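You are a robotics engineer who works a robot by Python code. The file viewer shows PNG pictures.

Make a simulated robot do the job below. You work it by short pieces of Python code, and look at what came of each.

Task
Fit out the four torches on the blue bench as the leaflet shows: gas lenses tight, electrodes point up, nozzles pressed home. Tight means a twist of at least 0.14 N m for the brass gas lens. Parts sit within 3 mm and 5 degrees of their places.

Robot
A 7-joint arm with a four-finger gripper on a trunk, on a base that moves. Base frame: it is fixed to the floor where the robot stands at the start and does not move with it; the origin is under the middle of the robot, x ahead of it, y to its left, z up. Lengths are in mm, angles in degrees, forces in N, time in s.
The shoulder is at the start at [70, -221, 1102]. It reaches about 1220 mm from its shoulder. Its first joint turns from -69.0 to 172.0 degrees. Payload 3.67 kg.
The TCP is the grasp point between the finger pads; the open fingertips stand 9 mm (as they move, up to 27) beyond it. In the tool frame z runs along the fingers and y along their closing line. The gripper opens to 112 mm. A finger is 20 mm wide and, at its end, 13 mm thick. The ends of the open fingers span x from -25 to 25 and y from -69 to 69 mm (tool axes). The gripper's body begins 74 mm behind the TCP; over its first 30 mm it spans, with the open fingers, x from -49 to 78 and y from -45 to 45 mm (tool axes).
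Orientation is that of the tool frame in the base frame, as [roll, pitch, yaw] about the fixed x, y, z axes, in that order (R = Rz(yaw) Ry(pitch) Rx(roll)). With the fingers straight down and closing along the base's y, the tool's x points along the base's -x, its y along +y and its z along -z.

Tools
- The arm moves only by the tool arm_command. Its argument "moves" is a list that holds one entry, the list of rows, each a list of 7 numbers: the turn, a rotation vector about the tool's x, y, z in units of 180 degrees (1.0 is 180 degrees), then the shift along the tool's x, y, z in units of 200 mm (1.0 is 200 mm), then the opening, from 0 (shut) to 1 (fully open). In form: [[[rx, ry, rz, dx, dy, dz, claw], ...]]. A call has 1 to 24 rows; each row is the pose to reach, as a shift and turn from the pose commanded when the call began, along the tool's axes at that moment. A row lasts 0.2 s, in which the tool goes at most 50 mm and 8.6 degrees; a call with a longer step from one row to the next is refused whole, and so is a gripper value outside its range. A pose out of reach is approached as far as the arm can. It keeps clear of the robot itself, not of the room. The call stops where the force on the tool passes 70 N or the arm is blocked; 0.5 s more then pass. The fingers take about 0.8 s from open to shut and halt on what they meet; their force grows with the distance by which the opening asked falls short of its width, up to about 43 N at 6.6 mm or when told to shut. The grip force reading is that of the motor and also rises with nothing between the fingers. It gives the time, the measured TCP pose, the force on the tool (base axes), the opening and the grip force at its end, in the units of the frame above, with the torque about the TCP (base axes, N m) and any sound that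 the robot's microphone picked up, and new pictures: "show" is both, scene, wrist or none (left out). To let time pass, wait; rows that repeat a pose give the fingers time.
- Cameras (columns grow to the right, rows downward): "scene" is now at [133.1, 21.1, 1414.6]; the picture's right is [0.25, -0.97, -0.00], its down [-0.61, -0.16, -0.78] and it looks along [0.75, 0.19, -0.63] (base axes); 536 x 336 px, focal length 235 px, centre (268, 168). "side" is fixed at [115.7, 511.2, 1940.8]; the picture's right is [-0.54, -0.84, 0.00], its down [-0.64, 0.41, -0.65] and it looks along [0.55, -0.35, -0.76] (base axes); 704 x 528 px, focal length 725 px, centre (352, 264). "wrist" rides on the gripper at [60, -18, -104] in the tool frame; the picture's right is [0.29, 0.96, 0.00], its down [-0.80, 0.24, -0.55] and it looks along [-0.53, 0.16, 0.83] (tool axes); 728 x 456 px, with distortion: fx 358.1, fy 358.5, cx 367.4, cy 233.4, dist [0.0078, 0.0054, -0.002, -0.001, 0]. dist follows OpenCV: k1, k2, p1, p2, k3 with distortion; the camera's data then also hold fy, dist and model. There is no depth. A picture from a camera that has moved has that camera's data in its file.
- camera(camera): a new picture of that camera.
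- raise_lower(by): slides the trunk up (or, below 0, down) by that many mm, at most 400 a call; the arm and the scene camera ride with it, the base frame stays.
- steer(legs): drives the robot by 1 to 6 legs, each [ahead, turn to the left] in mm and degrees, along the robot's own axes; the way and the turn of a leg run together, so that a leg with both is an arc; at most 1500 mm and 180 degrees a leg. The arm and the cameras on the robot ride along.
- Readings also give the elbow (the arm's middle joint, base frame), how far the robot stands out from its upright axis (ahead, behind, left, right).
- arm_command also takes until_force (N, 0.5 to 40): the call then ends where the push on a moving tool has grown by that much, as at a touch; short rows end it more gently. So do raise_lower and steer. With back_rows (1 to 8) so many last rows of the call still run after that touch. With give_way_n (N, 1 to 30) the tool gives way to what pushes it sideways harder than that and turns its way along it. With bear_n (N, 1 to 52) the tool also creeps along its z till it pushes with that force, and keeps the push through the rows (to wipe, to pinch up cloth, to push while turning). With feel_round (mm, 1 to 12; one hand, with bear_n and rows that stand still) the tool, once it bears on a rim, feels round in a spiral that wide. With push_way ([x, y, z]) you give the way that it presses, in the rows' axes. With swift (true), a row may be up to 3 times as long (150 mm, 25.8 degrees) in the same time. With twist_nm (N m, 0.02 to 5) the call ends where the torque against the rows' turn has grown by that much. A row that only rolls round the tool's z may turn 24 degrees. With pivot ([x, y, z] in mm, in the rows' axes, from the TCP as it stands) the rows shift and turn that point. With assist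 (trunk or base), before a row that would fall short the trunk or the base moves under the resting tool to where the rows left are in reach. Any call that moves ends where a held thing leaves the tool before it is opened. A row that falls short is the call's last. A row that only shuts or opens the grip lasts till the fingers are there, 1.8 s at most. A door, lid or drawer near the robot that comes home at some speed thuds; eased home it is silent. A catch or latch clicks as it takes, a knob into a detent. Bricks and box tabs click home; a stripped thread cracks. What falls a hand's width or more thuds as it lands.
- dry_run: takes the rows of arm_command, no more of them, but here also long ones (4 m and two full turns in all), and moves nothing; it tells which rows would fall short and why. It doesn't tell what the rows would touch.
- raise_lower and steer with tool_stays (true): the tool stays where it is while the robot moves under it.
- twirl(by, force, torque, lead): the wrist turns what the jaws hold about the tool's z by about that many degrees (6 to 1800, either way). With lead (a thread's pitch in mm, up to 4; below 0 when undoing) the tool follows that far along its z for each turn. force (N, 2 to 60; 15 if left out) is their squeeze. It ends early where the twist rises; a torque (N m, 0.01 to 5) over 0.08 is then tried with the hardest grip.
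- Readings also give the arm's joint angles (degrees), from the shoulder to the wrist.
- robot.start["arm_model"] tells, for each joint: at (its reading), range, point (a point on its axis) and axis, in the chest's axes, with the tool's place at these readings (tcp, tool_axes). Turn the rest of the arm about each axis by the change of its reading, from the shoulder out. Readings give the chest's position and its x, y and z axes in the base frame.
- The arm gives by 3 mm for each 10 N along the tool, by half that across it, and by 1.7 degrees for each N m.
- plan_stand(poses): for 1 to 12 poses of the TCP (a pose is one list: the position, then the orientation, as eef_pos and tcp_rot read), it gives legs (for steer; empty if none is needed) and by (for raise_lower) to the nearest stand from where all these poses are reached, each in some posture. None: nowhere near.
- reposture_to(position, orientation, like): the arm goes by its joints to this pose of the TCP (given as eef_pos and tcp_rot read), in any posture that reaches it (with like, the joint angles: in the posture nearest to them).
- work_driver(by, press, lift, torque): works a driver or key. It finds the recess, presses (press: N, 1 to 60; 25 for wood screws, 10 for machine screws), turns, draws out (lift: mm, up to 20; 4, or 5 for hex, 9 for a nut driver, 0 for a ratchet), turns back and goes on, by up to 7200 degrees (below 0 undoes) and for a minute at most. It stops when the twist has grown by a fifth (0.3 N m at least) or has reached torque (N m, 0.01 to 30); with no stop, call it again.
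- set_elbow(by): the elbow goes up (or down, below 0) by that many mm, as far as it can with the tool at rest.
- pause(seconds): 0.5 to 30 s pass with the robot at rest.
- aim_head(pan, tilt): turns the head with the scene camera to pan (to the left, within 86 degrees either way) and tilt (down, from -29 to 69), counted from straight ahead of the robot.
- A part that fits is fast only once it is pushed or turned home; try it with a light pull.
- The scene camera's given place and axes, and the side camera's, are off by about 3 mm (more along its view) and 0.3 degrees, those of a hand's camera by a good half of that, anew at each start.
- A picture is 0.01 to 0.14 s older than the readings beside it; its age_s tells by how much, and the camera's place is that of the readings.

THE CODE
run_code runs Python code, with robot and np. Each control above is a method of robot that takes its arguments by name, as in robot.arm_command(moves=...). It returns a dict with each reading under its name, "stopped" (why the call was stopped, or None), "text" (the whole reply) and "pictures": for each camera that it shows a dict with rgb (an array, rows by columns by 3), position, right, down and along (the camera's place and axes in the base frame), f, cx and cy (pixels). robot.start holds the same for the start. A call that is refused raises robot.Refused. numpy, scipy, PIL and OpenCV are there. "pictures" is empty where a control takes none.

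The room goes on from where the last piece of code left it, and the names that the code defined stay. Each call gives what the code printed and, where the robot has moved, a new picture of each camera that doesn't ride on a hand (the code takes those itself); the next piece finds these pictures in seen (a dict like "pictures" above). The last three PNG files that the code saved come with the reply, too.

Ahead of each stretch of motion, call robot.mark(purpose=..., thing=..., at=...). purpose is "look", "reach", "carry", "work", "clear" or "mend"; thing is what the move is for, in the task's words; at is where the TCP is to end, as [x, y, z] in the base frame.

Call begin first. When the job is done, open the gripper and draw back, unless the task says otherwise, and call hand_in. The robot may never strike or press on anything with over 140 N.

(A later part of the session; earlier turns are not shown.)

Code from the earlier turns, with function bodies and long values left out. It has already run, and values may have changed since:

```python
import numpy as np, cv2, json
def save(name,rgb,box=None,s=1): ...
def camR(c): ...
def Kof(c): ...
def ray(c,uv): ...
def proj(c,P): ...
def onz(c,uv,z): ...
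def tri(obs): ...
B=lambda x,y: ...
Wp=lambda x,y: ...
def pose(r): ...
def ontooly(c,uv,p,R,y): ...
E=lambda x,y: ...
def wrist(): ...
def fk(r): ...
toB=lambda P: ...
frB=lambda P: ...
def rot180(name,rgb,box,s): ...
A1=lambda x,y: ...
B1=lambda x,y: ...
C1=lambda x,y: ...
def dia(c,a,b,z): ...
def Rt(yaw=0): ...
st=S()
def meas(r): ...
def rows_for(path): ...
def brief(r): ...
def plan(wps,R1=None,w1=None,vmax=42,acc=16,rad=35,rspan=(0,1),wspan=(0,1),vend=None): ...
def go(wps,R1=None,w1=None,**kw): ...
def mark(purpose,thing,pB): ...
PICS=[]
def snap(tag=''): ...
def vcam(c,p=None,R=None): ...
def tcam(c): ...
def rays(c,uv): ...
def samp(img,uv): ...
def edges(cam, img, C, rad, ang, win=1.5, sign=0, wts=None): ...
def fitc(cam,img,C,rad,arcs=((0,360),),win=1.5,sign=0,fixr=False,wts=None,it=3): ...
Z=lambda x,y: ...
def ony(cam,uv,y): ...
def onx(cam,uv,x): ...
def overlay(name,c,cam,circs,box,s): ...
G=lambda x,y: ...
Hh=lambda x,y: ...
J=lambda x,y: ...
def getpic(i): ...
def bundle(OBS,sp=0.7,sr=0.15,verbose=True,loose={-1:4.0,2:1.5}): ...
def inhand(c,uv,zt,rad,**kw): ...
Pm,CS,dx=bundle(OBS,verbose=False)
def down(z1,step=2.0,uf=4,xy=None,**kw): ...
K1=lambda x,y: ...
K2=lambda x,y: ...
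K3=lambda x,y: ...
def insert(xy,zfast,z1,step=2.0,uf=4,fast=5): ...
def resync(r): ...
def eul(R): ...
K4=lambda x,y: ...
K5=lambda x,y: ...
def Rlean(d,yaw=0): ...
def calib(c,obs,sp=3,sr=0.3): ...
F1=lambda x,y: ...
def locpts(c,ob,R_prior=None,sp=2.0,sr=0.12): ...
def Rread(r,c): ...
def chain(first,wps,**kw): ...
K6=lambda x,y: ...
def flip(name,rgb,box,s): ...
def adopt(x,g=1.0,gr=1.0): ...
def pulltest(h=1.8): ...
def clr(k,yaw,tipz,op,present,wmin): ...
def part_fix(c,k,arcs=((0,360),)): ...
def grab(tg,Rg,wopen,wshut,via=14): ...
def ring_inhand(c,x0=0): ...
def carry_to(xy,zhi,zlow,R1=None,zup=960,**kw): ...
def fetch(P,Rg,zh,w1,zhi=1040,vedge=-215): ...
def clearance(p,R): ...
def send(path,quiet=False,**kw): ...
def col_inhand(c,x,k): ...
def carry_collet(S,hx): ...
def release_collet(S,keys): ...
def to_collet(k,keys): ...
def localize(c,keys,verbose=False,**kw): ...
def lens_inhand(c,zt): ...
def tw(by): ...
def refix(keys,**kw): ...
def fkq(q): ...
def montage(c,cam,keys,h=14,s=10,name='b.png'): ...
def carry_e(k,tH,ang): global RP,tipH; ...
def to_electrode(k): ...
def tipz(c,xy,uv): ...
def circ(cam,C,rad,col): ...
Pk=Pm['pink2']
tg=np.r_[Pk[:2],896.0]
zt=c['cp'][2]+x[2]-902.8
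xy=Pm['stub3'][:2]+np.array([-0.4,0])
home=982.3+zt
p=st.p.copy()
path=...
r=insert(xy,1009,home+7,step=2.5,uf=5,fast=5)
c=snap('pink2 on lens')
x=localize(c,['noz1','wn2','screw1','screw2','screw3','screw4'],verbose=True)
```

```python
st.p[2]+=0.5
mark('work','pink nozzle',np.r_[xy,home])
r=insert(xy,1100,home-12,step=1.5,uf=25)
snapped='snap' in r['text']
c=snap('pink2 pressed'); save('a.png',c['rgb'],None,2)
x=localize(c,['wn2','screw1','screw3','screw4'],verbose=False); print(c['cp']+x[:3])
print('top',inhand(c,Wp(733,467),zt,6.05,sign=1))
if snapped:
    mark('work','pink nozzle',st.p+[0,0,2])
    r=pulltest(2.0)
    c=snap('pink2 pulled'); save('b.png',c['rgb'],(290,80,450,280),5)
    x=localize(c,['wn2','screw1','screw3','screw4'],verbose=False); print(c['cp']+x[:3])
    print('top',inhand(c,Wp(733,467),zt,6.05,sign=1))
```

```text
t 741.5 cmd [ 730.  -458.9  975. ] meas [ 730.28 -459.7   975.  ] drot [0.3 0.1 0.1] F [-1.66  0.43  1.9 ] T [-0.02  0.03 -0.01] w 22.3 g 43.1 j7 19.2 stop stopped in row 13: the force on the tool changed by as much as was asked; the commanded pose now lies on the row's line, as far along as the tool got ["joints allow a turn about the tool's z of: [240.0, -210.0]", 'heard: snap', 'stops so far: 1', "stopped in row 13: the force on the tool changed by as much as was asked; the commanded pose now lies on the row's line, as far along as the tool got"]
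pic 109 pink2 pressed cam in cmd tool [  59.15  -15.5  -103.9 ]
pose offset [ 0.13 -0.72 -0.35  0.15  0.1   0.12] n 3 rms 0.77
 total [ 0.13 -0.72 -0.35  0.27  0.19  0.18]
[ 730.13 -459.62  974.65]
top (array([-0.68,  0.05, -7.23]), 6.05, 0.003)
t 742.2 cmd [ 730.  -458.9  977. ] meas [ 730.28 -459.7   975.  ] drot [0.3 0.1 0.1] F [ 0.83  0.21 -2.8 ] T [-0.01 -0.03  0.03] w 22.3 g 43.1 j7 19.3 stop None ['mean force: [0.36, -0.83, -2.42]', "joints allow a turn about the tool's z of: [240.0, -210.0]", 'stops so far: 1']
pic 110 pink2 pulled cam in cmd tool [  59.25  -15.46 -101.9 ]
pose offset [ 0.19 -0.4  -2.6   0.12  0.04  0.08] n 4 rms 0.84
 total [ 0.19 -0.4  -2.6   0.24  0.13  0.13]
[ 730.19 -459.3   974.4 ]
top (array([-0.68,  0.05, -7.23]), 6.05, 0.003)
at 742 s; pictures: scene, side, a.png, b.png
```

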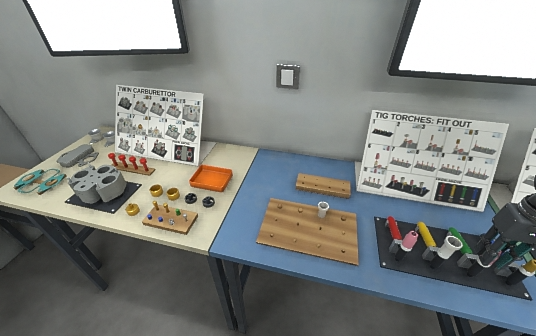

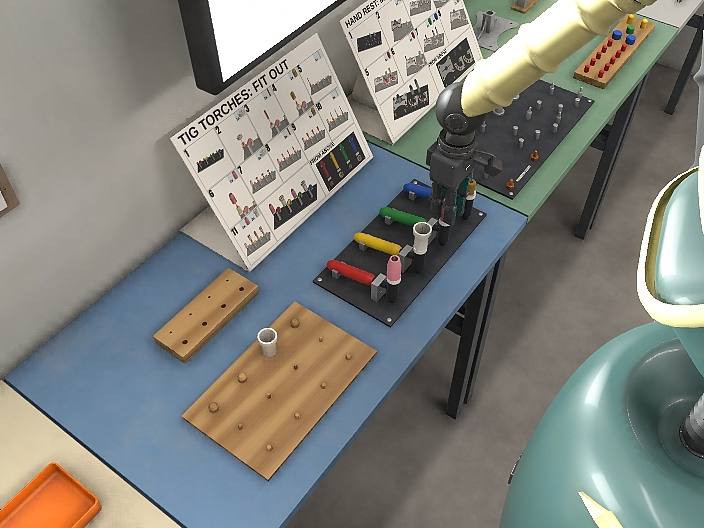

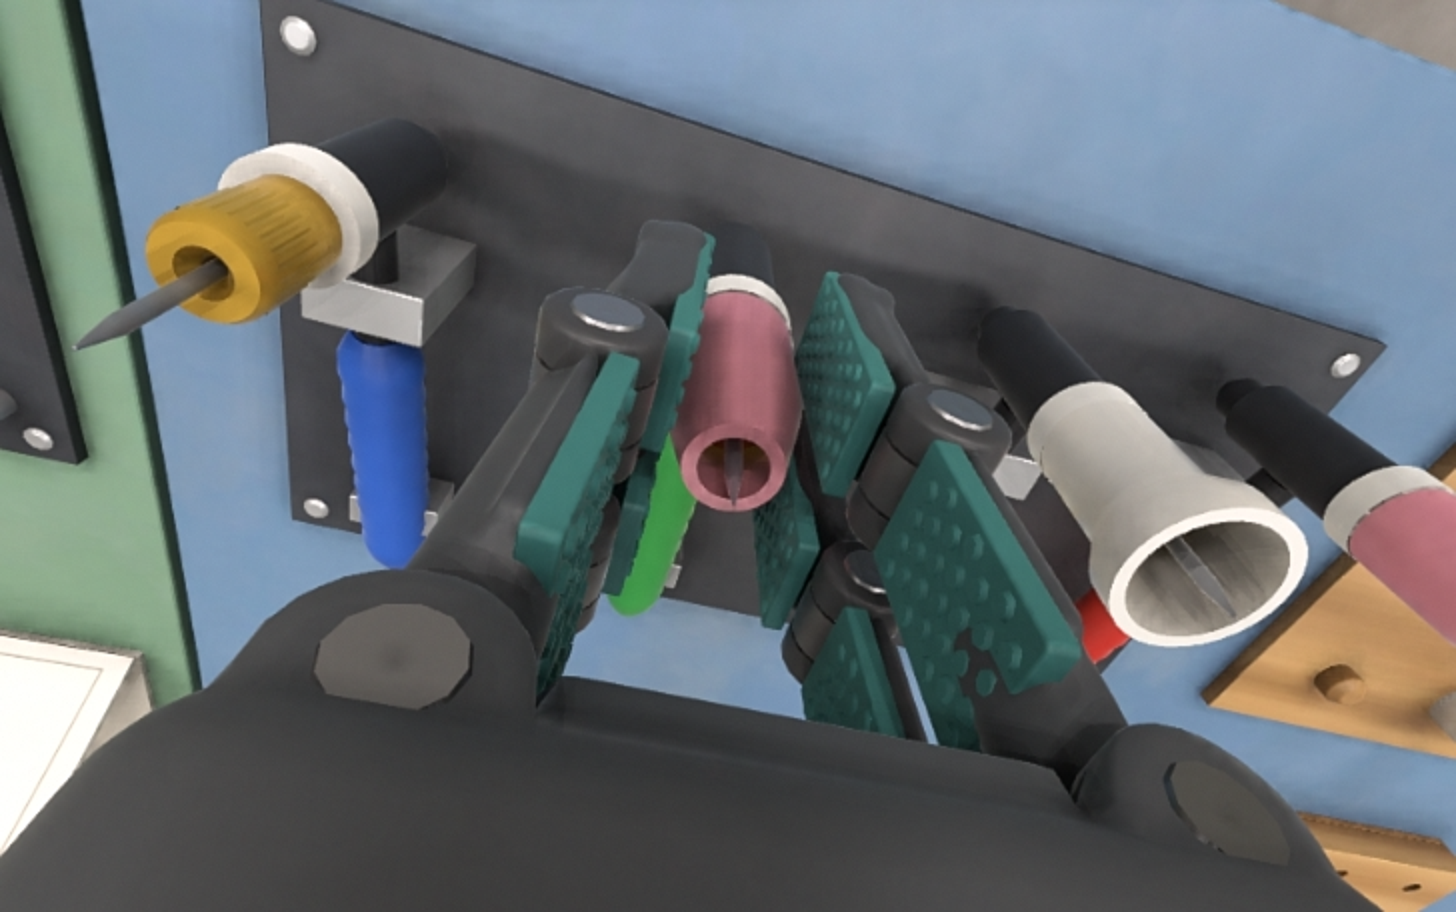

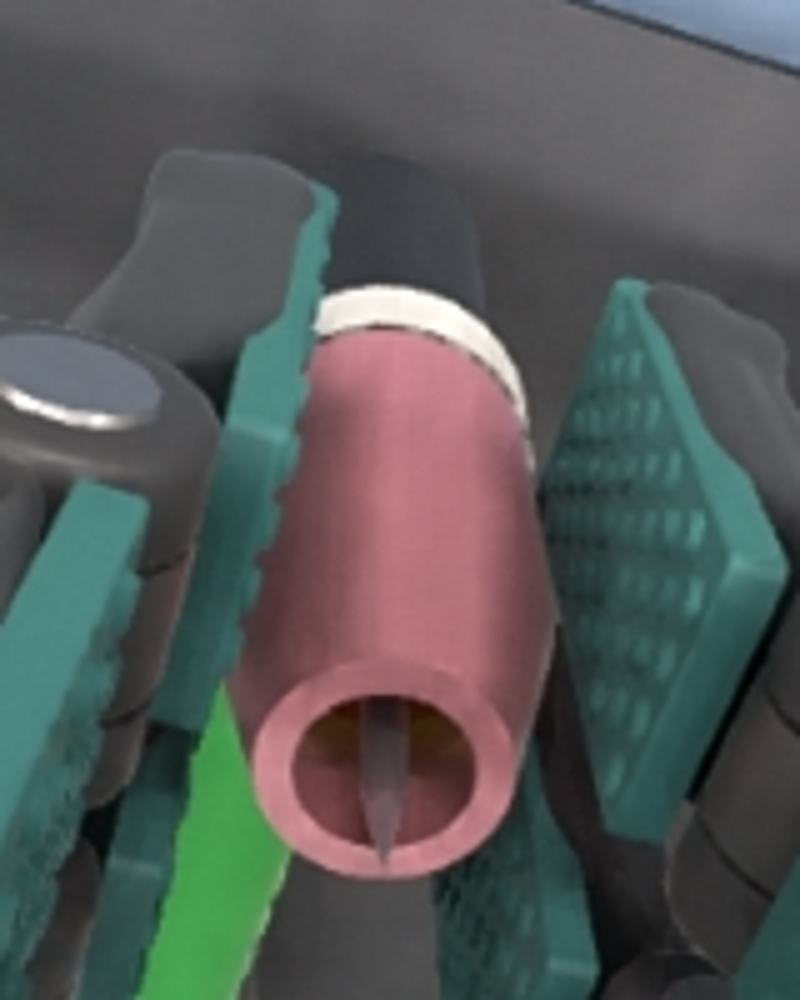

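```python
mark('clear','pink nozzle',[xy[0],xy[1],1045])
r=send([(st.p,st.R,36)])
c=snap('pink2 released')
x=localize(c,['wn2','screw1','screw3','screw4'],verbose=False); print(c['cp']+x[:3])
Pm['noz3']=np.r_[Pm['stub3'][:2],982.3]
o=fitc(c['fit'],c['rgb'],Pm['noz3'],6.0,sign=1)[:3]; print(o)
st.p=st.p+0.8*x[:3]
W=Pm['white2']; tg=np.array([W[0]-0.1,W[1],913.5])
mark('reach','white nozzle',tg)
p=st.p.copy()
path=plan([[p[0],p[1],1052],[800,-220,1044],[W[0],W[1],1005],[tg[0],tg[1],946]],R1=Rt(0),w1=47,rad=24,acc=14,wspan=(0.2,0.7))
print(len(path),[np.round(p_).tolist() for p_,R_,w_ in path])
r=send(path); print(r['joint angles'],r['elbow'])
c=snap('hover white2'); save('a.png',c['rgb'],None,2)
x=localize(c,['white2','pegA1','pegA2','pegA3','pegA4','colh1','colh2','colh3','colh4','screw2'],verbose=True)
```

```text
t 742.8 cmd [ 730.  -458.9  977. ] meas [ 730.37 -458.66  975.  ] drot [0.3 0.  0.1] F [-0.18 -0.47  0.  ] T [ 0.03 -0.01  0.  ] w 36.2 g 0.0 j7 19.2 stop None ['mean force: [0.25, -0.34, -0.62]', "joints allow a turn about the tool's z of: [240.0, -210.0]", 'stops so far: 1']
pic 111 pink2 released cam in cmd tool [  59.34  -17.36 -103.8 ]
pose offset [-0.01  0.19 -1.56  0.11  0.04  0.06] n 4 rms 0.69
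 total [-0.01  0.19 -1.56  0.27  0.12  0.15]
[ 729.99 -458.71  975.44]
(array([ 730.44, -459.53,  982.3 ]), 6.02, 0.007)
16 [[730.0, -459.0, 989.0], [730.0, -459.0, 1016.0], [734.0, -445.0, 1050.0], [745.0, -407.0, 1050.0], [757.0, -368.0, 1049.0], [768.0, -329.0, 1048.0], [779.0, -290.0, 1046.0], [791.0, -251.0, 1045.0], [802.0, -213.0, 1042.0], [812.0, -175.0, 1033.0], [823.0, -137.0, 1024.0], [833.0, -99.0, 1015.0], [842.0, -66.0, 1001.0], [844.0, -59.0, 974.0], [844.0, -59.0, 955.0], [844.0, -59.0, 946.0]]
t 746.4 cmd [843.96 -59.32 946.  ] meas [844.32 -59.24 946.6 ] drot [ 0.1  0.2 -0.1] F [-0.3  -1.06 -0.4 ] T [-0.01 -0.04  0.01] w 46.7 g 0.1 j7 41.1 stop None ["joints allow a turn about the tool's z of: [80.0, -240.0]", 'stops so far: 1']
[138.8, 1.1, 23.7, 109.3, -28.2, -35.9, 41.1] [654.8, -16.0, 1538.5]
pic 112 hover white2 cam in cmd tool [  58.45  -16.04 -104.7 ]
[('white2', [0.01, -0.02], 14.32, 0.077, True), ('colh1', [-0.83, 1.1], 5.0, 0.308, False), ('colh2', [0.02, 0.01], 4.58, 0.12, True), ('colh3', [-0.05, 0.02], 4.53, 0.078, True), ('colh4', [0.08, -0.31], 4.38, 0.129, True)]
pose offset [-0.47  0.58  1.86  0.    0.02 -0.01] n 4 rms 0.44
 total [-0.47  0.58  1.86 -0.04  0.25 -0.  ]
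at 746 s; pictures: scene, side, a.png
```

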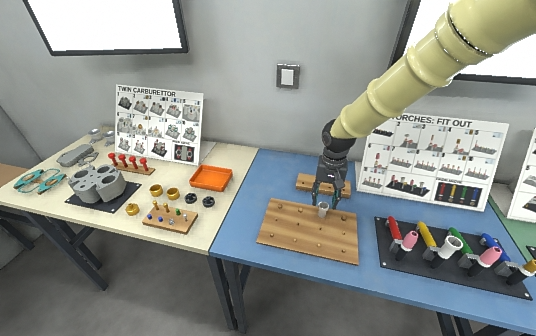

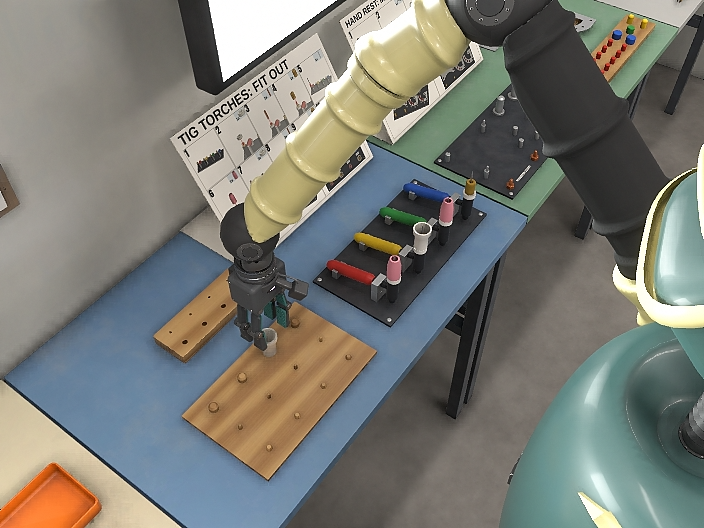

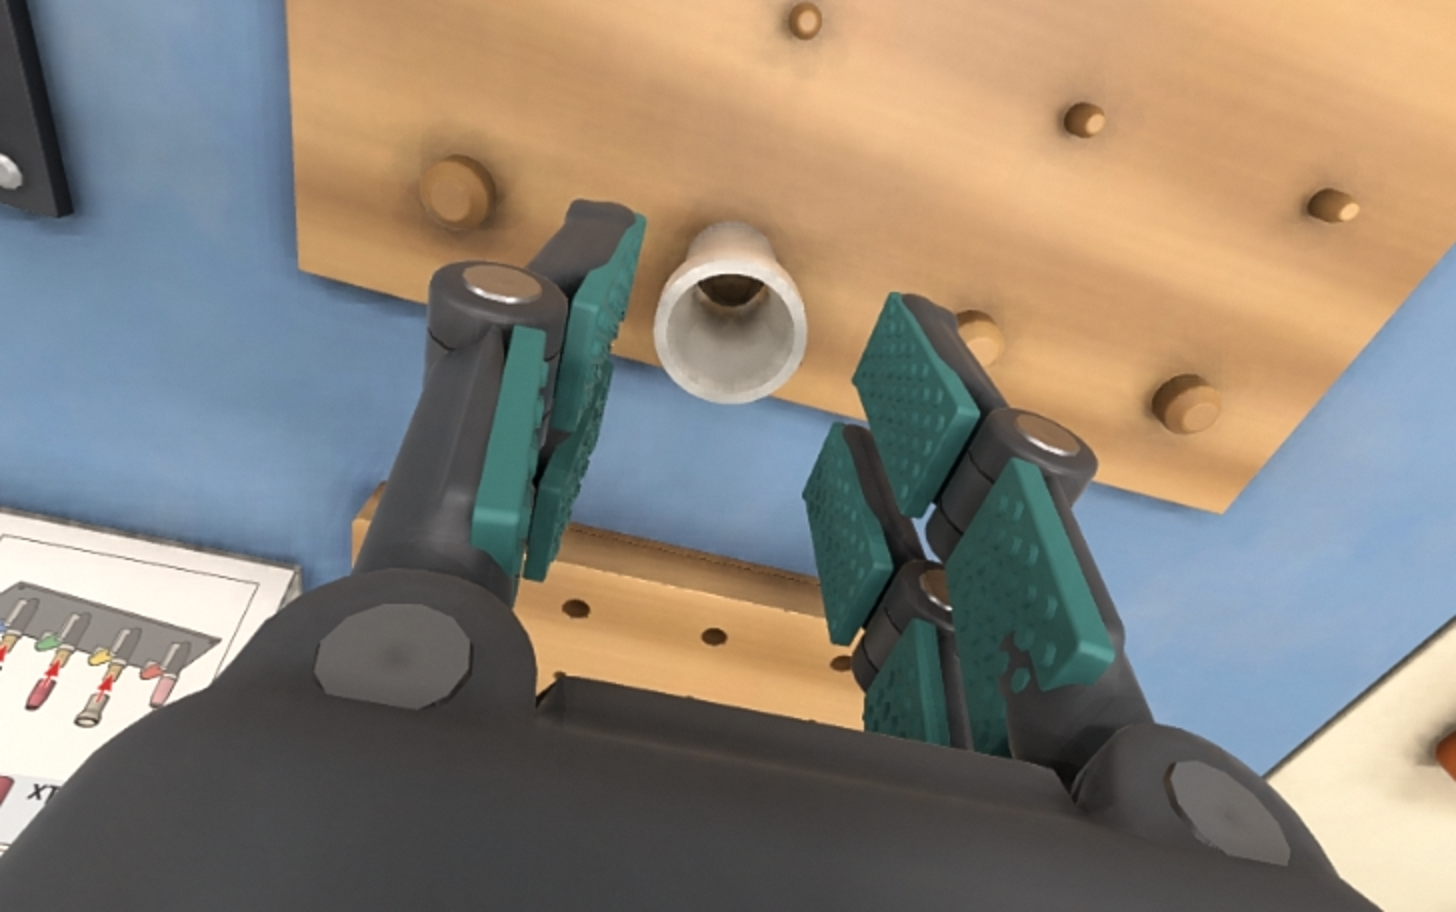

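```python
st.p=st.p+np.array([-0.1,0.4,0.9])
mark('reach','white nozzle',tg)
r=grab(tg,Rt(0),43,0)
c=snap('white2 gripped'); save('a.png',c['rgb'],None,2)
for z_ in (11.8,12.8): print(z_,inhand(c,Wp(736,402),z_,14.2,sign=1,win=2.5,arcs=((-80,80),)),inhand(c,Wp(736,402),z_,14.2,sign=1,win=2.0))
print(inhand(PICS[100],Wp(736,402),12.76,14.2,sign=1,win=2.0))
```

```text
t 747.8 cmd [843.96 -59.32 913.5 ] meas [844.58 -59.12 913.4 ] drot [ 0.1  0.3 -0.1] F [-1.13  0.12  1.  ] T [-0.02  0.01 -0.01] w 30.8 g 43.3 j7 41.4 stop None ["joints allow a turn about the tool's z of: [90.0, -240.0]", 'stops so far: 1']
pic 113 white2 gripped cam in cmd tool [  59.09  -16.87 -104.  ]
11.8 (array([-0.15,  0.45, 11.8 ]), 14.17, 0.162) (array([ 0.08, -0.01, 11.8 ]), 13.35, 0.167)
12.8 (array([-0.83,  0.52, 12.8 ]), 14.17, 0.158) (array([-0.43,  0.13, 12.8 ]), 13.44, 0.163)
(array([-0.06,  0.06, 12.76]), 14.21, 0.003)
at 748 s; pictures: scene, side, a.png
```

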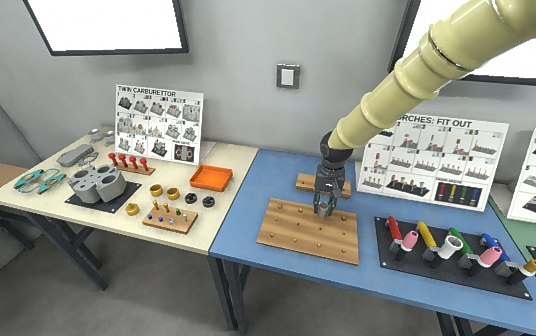

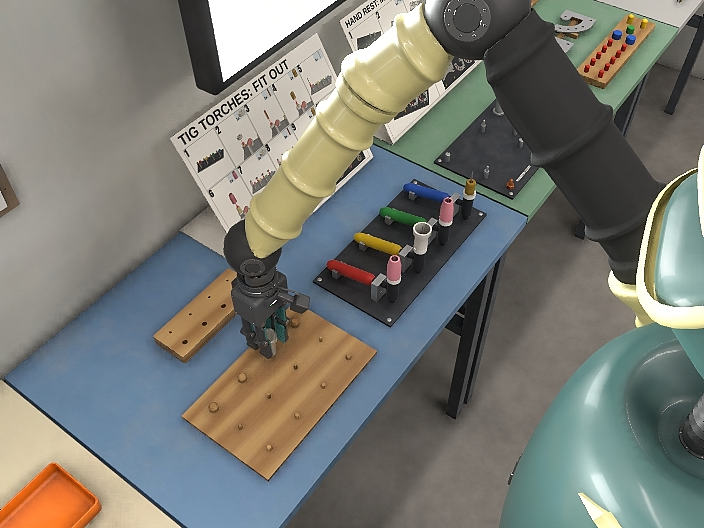

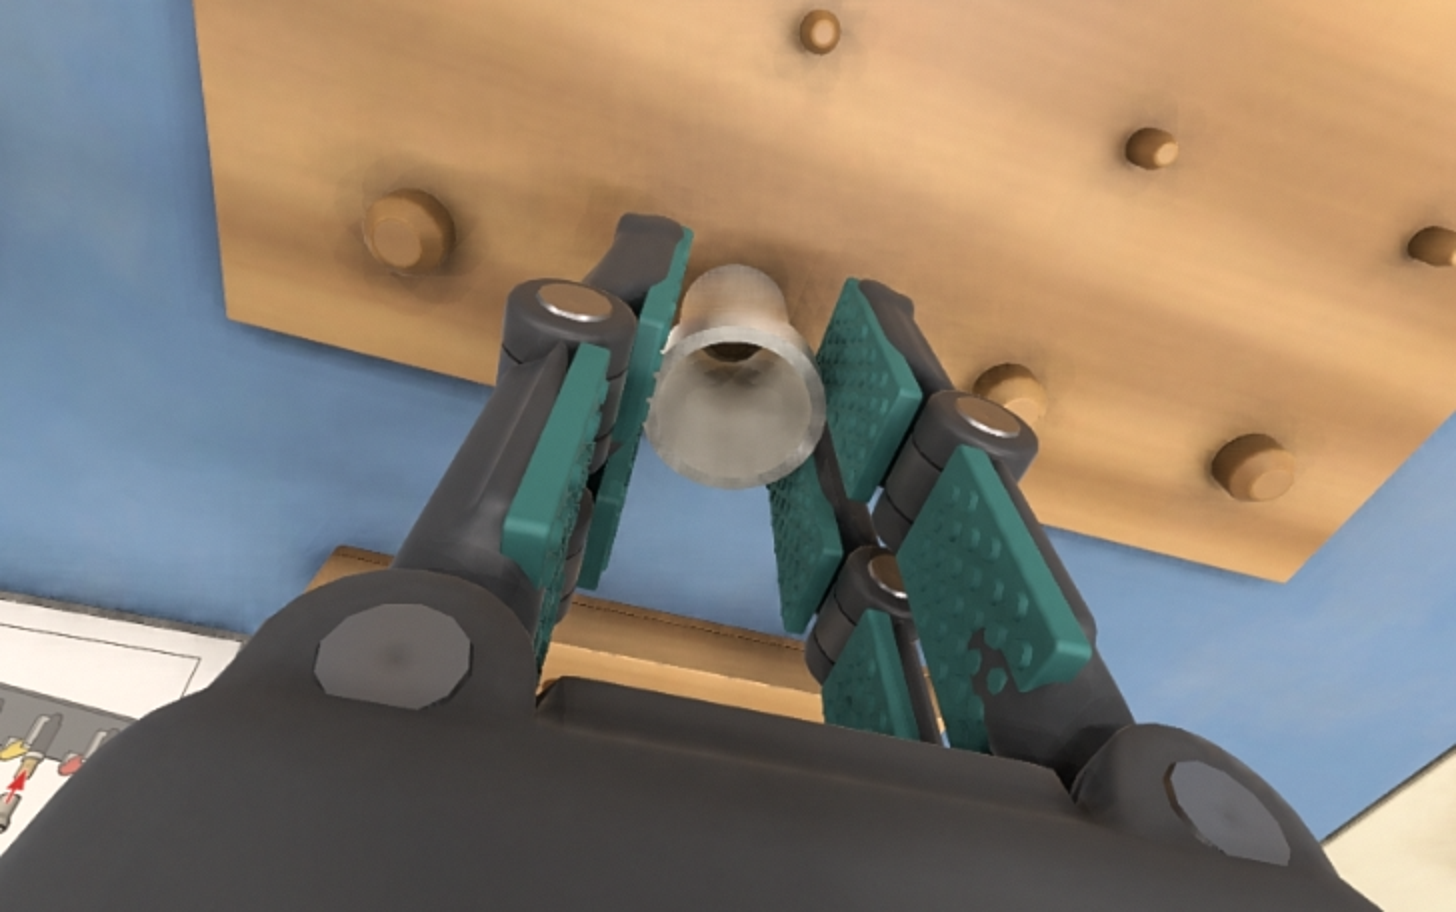

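```python
zt=11.6
xy=Pm['stub4'][:2]+np.array([-0.2,0]); home=982+zt
p=st.p.copy()
path=plan([[p[0],p[1],980],[805,-225,1066],[xy[0]+6,xy[1]+18,1073],[xy[0],xy[1],1057]],R1=Rt(0),rad=26,acc=13)
print([np.round(p_).tolist() for p_,R_,w_ in path])
d=robot.dry_run(moves=[rows_for(path+[(np.r_[xy,z],Rt(0),0) for z in (1020,985)])]); print(d['text'])
assert 'every row is in reach' in d['text']
mark('carry','white nozzle',np.r_[xy,home])
r=send(path); print(r['joint angles'])
c=snap('white2 over blue'); save('a.png',c['rgb'],None,2)
Pm['noz3']=np.array([730.44,-459.4,982.3])
x=localize(c,['noz3','wn2','screw1','screw2','screw3','screw4'],verbose=True)
for z_ in (10.8,11.6,12.4): print(z_,inhand(c,Wp(735,408),z_,14.2,sign=1,win=2.0))
```

```text
[[844.0, -59.0, 926.0], [844.0, -59.0, 952.0], [840.0, -74.0, 987.0], [832.0, -110.0, 1006.0], [823.0, -146.0, 1025.0], [815.0, -183.0, 1044.0], [806.0, -220.0, 1062.0], [797.0, -260.0, 1067.0], [788.0, -301.0, 1068.0], [779.0, -342.0, 1069.0], [770.0, -383.0, 1070.0], [760.0, -424.0, 1071.0], [751.0, -465.0, 1071.0], [743.0, -500.0, 1072.0], [737.0, -527.0, 1071.0], [733.0, -542.0, 1063.0], [730.0, -549.0, 1057.0]]
every row is in reach
t 752.3 cmd [ 730.5 -549.  1057. ] meas [ 731.25 -548.46 1056.  ] drot [ 0.1  0.3 -0.1] F [0.03 0.63 0.4 ] T [-0.01  0.01  0.  ] w 30.8 g 43.1 j7 8.5 stop None ["joints allow a turn about the tool's z of: [260.0, -180.0]", 'stops so far: 1']
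[169.6, 38.1, -13.5, 116.8, -45.0, -51.1, 8.5]
pic 114 white2 over blue cam in cmd tool [  59.04  -15.63 -103.7 ]
[('noz3', [0.03, -0.02], 5.95, 0.007, True), ('wn2', [-0.11, 0.03], 14.06, 0.079, True), ('screw1', [0.58, -0.39], 4.35, 0.078, True), ('screw2', [0.26, 0.04], 3.84, 0.166, True), ('screw3', [-0.11, -0.46], 3.74, 0.2, False), ('screw4', [0.94, 0.39], 3.67, 0.236, False)]
pose offset [ 0.66 -0.35 -1.51  0.04  0.15  0.05] n 4 rms 0.77
 total [ 0.66 -0.35 -1.51 -0.03  0.38  0.02]
10.8 (array([-0.53,  0.05, 10.8 ]), 14.24, 0.074)
11.6 (array([-0.97,  0.18, 11.6 ]), 14.34, 0.074)
12.4 (array([-1.4 ,  0.31, 12.4 ]), 14.44, 0.075)
at 752 s; pictures: scene, side, a.png
```

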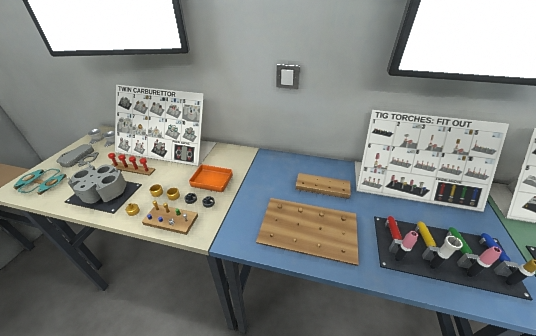

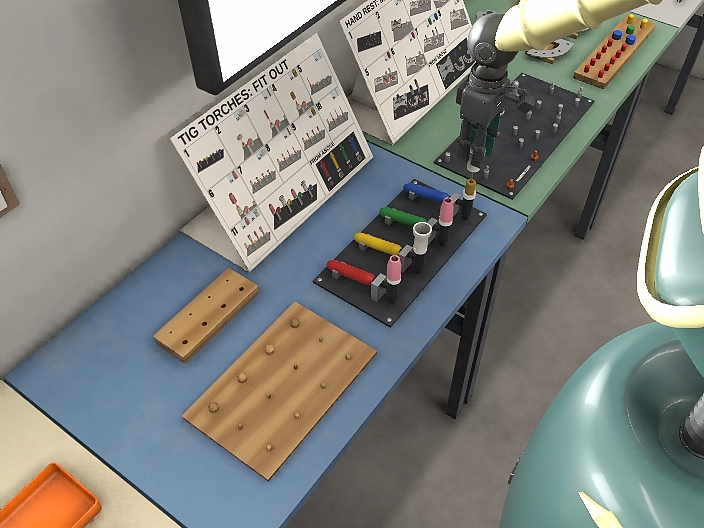

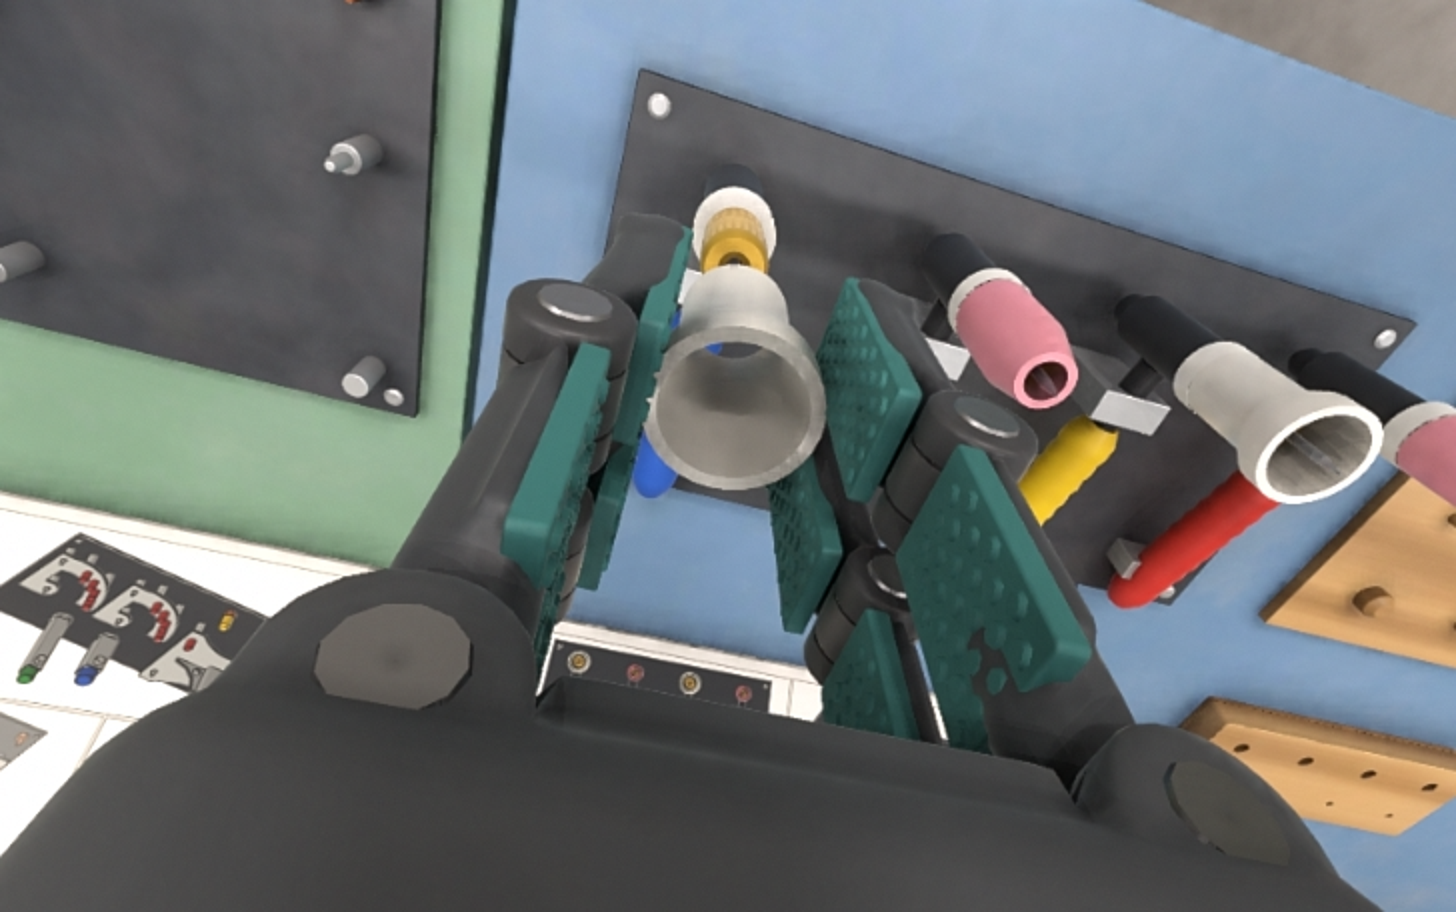

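```python
zt=10.7; home=982+zt
print('lens seen at',fitc(c['fit'],c['rgb'],Pm['tl4'],4.53,sign=1,arcs=((110,250),),fixr=True)[:3])
st.p=st.p+x[:3]*0.85
xy=Pm['stub4'][:2]+np.array([-0.15,-0.05])
mark('carry','white nozzle',np.r_[xy,home])
r=insert(xy,1025,home+7,step=2.5,uf=5,fast=5)
c=snap('white2 on lens'); save('a.png',c['rgb'],None,2)
x=localize(c,['noz3','wn2','screw1','screw2','screw3','screw4'],verbose=True); print(c['cp']+x[:3])
print('top',inhand(c,Wp(735,408),zt,14.2,sign=1,win=2.0))
```

```text
lens seen at (array([ 730.76, -549.05,  963.  ]), 4.53, 0.0)
t 756.6 cmd [ 730.55 -549.05  999.7 ] meas [ 730.49 -548.48 1000.7 ] drot [ 0.   0.3 -0.1] F [ 0.45 -2.43  0.7 ] T [-0.11 -0.02 -0.01] w 30.8 g 42.8 j7 10.0 stop None ["joints allow a turn about the tool's z of: [260.0, -200.0]", 'stops so far: 1']
pic 115 white2 on lens cam in cmd tool [  58.43  -14.98 -105.4 ]
[('noz3', [-0.02, 0.02], 6.0, 0.008, True), ('screw2', [0.47, -1.35], 3.89, 0.252, False), ('screw3', [0.06, -0.07], 3.77, 0.155, True), ('screw4', [-0.19, 2.16], 3.88, 0.314, False)]
pose offset [-0.35  0.54  0.63  0.    0.01 -0.  ] n 2 rms 0.15
 total [-0.35  0.54  0.63 -0.12  0.2  -0.02]
[ 730.2  -548.51 1000.33]
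top (array([-0.5 ,  0.01, 10.7 ]), 14.22, 0.078)
at 757 s; pictures: scene, side, a.png
```

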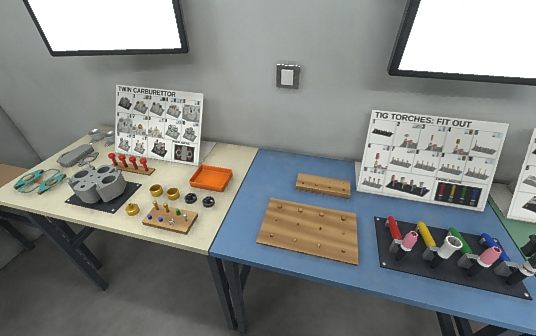

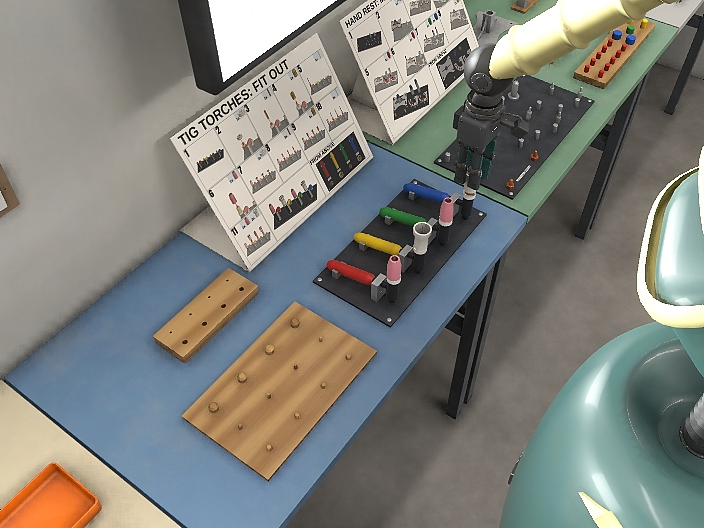

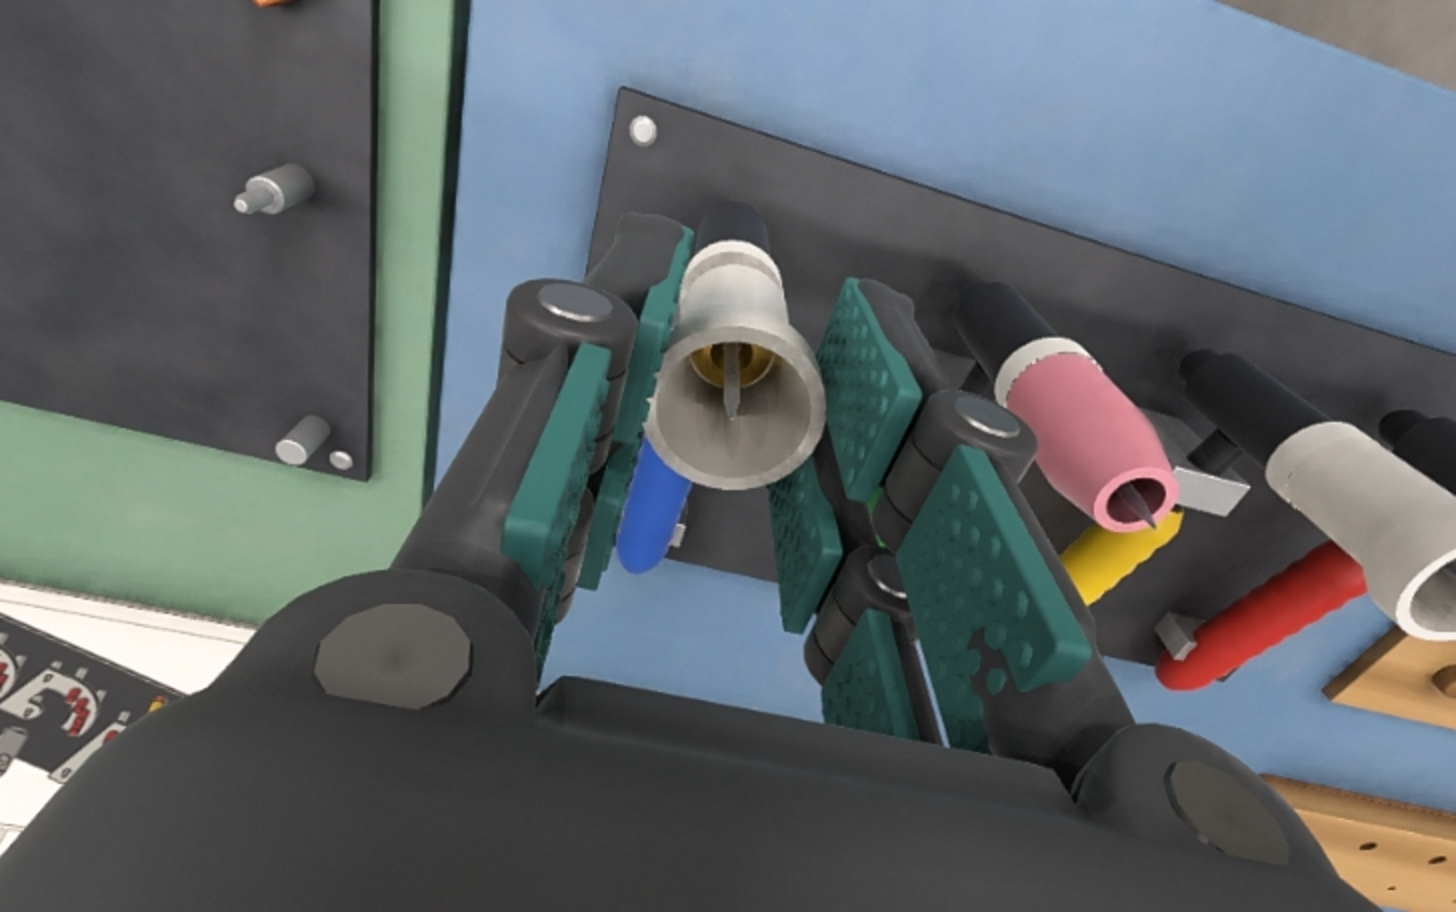

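```python
st.p=st.p+np.array([-0.1,0.45,0.5])
mark('work','white nozzle',np.r_[xy,home])
r=insert(xy,1100,home-12,step=1.5,uf=25)
snapped='snap' in r['text']
c=snap('white2 pressed'); save('a.png',c['rgb'],None,2)
x=localize(c,['noz3','screw3','screw4'],verbose=False); print(c['cp']+x[:3])
print('top',inhand(c,Wp(735,408),zt,14.2,sign=1,win=2.0))
if snapped:
    mark('work','white nozzle',st.p+[0,0,2])
    r=pulltest(2.0)
    c=snap('white2 pulled'); save('b.png',c['rgb'],(290,80,450,280),5)
    x=localize(c,['noz3','screw3','screw4'],verbose=False); print(c['cp']+x[:3])
    print('top',inhand(c,Wp(735,408),zt,14.2,sign=1,win=2.0))
```

```text
t 759.9 cmd [ 730.55 -549.05  991.3 ] meas [ 730.35 -548.86  991.3 ] drot [-0.3  0.2  0. ] F [ 0.25 -0.74  2.7 ] T [-0.1  -0.09 -0.01] w 30.8 g 42.8 j7 10.6 stop stopped in row 13: the force on the tool changed by as much as was asked; the commanded pose now lies on the row's line, as far along as the tool got ["joints allow a turn about the tool's z of: [260.0, -200.0]", 'heard: snap', 'stops so far: 1', "stopped in row 13: the force on the tool changed by as much as was asked; the commanded pose now lies on the row's line, as far along as the tool got"]
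pic 116 white2 pressed cam in cmd tool [  58.31  -15.77 -106.1 ]
pose offset [ 0.2   0.34  0.47  0.    0.   -0.01] n 2 rms 0.1
 total [ 0.2   0.34  0.47 -0.29  0.17  0.01]
[ 730.75 -548.71  991.77]
top (array([-0.49,  0.01, 10.7 ]), 14.23, 0.067)
t 760.6 cmd [ 730.55 -549.05  993.3 ] meas [ 730.2  -549.23  991.4 ] drot [ 0.2  0.1 -0. ] F [ 3.58 -1.82 -3.9 ] T [-0.06 -0.17  0.02] w 30.8 g 42.8 j7 10.3 stop None ['mean force: [3.08, 1.02, -3.54]', "joints allow a turn about the tool's z of: [260.0, -200.0]", 'stops so far: 1']
pic 117 white2 pulled cam in cmd tool [  59.16  -18.23 -102.  ]
pose offset [-0.05 -0.2  -1.17 -0.   -0.01  0.01] n 2 rms 0.19
 total [-0.05 -0.2  -1.17  0.08  0.04  0.04]
[ 730.5  -549.25  992.13]
top (array([-0.5 ,  0.02, 10.7 ]), 14.23, 0.008)
at 761 s; pictures: scene, side, a.png, b.png
```

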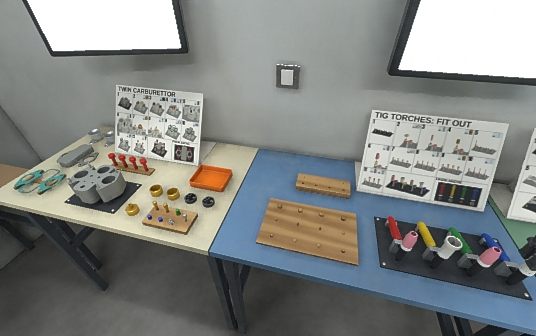

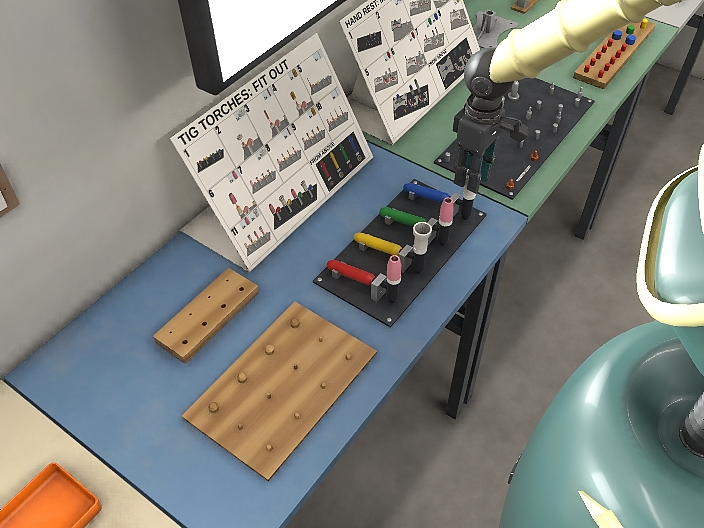

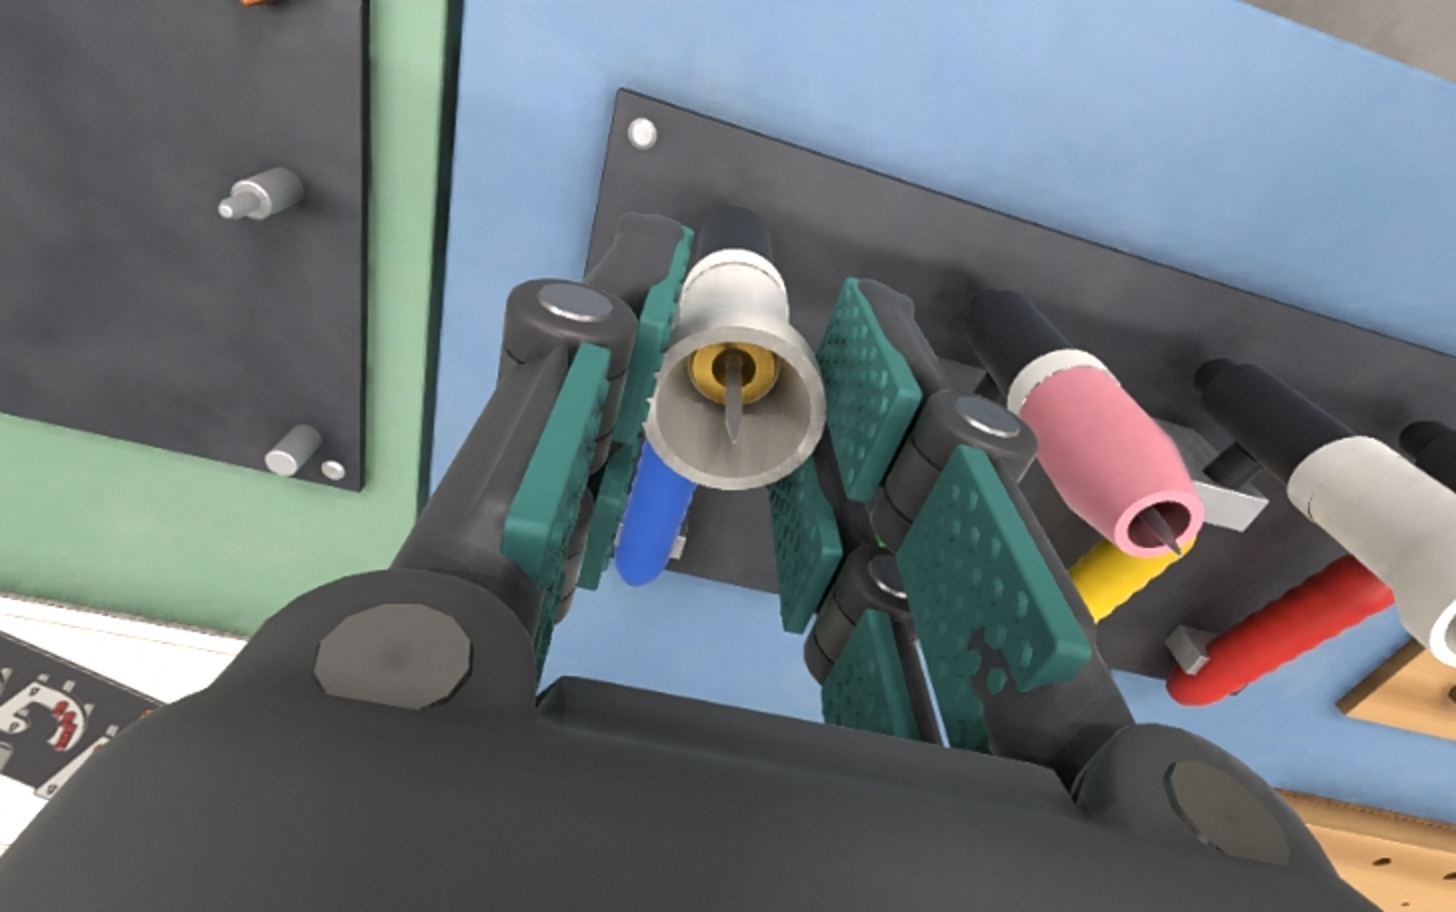

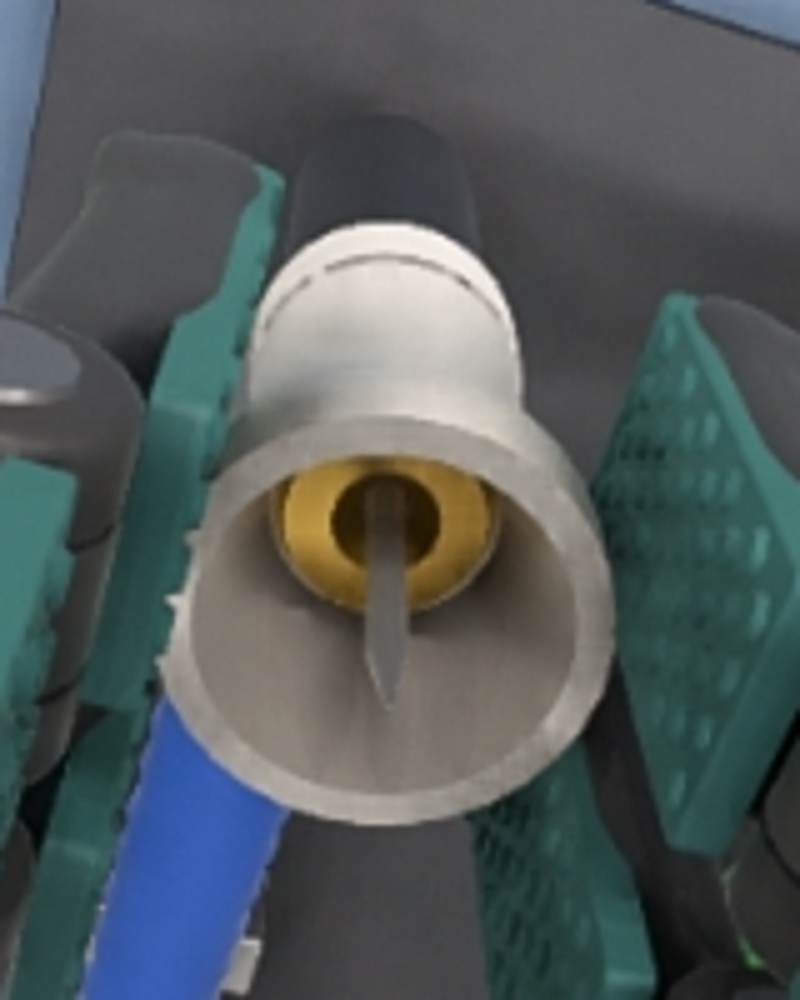

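```python
end=np.array([715,-425,1120.])
mark('clear','white nozzle',end)
r=send([(st.p,st.R,46)])
p=st.p.copy()
path=plan([[p[0],p[1],1075],end],w1=80,rad=28,acc=14,wspan=(0.35,1))
d=robot.dry_run(moves=[rows_for(path)]); print(d['text'])
assert 'every row is in reach' in d['text']
r=send(path); print(r['joint angles'])
c=snap('final'); save('a.png',c['rgb'],None,2)
x=localize(c,['noz1','wn2','noz3','screw1','screw2','screw3','screw4'],verbose=True)
sd=robot.camera(camera='side')['pictures']['side']; save('b.png',sd['rgb'],(300,150,520,340),5)
```

```text
t 761.8 cmd [ 730.55 -549.05  993.3 ] meas [ 730.79 -548.81  993.2 ] drot [ 0.2  0.1 -0. ] F [ 0.38 -0.68  1.  ] T [-0.02  0.01  0.01] w 46.3 g 0.0 j7 10.2 stop None ['mean force: [0.13, -0.23, -0.28]', "joints allow a turn about the tool's z of: [260.0, -200.0]", 'stops so far: 1']
every row is in reach
t 764.4 cmd [ 715. -425. 1120.] meas [ 715.8  -426.52 1120.1 ] drot [-0.   0.  -0.1] F [-0.06  0.67 -0.3 ] T [ 0.    0.01 -0.02] w 80.3 g 0.3 j7 -9.1 stop None ["joints allow a turn about the tool's z of: [110.0, -160.0]", 'stops so far: 1']
[169.6, 11.0, -15.4, 123.7, -11.1, -43.7, -9.1]
pic 118 final cam in cmd tool [  59.22  -17.17 -104.4 ]
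[('noz1', [0.0, -0.1], 5.94, 0.078, True), ('wn2', [-0.08, 0.08], 14.03, 0.074, True), ('noz3', [0.06, 0.03], 5.96, 0.003, True), ('screw1', [0.09, 0.07], 3.94, 0.178, True), ('screw2', [-0.37, 0.62], 4.73, 0.229, False), ('screw3', [-0.0, -0.24], 3.82, 0.148, True), ('screw4', [0.31, -0.37], 4.05, 0.364, False)]
pose offset [-0.45 -0.78  1.35  0.08 -0.   -0.  ] n 5 rms 0.4
 total [-0.45 -0.78  1.35  0.01  0.01 -0.06]
at 764 s; pictures: scene, side, a.png, b.png
```

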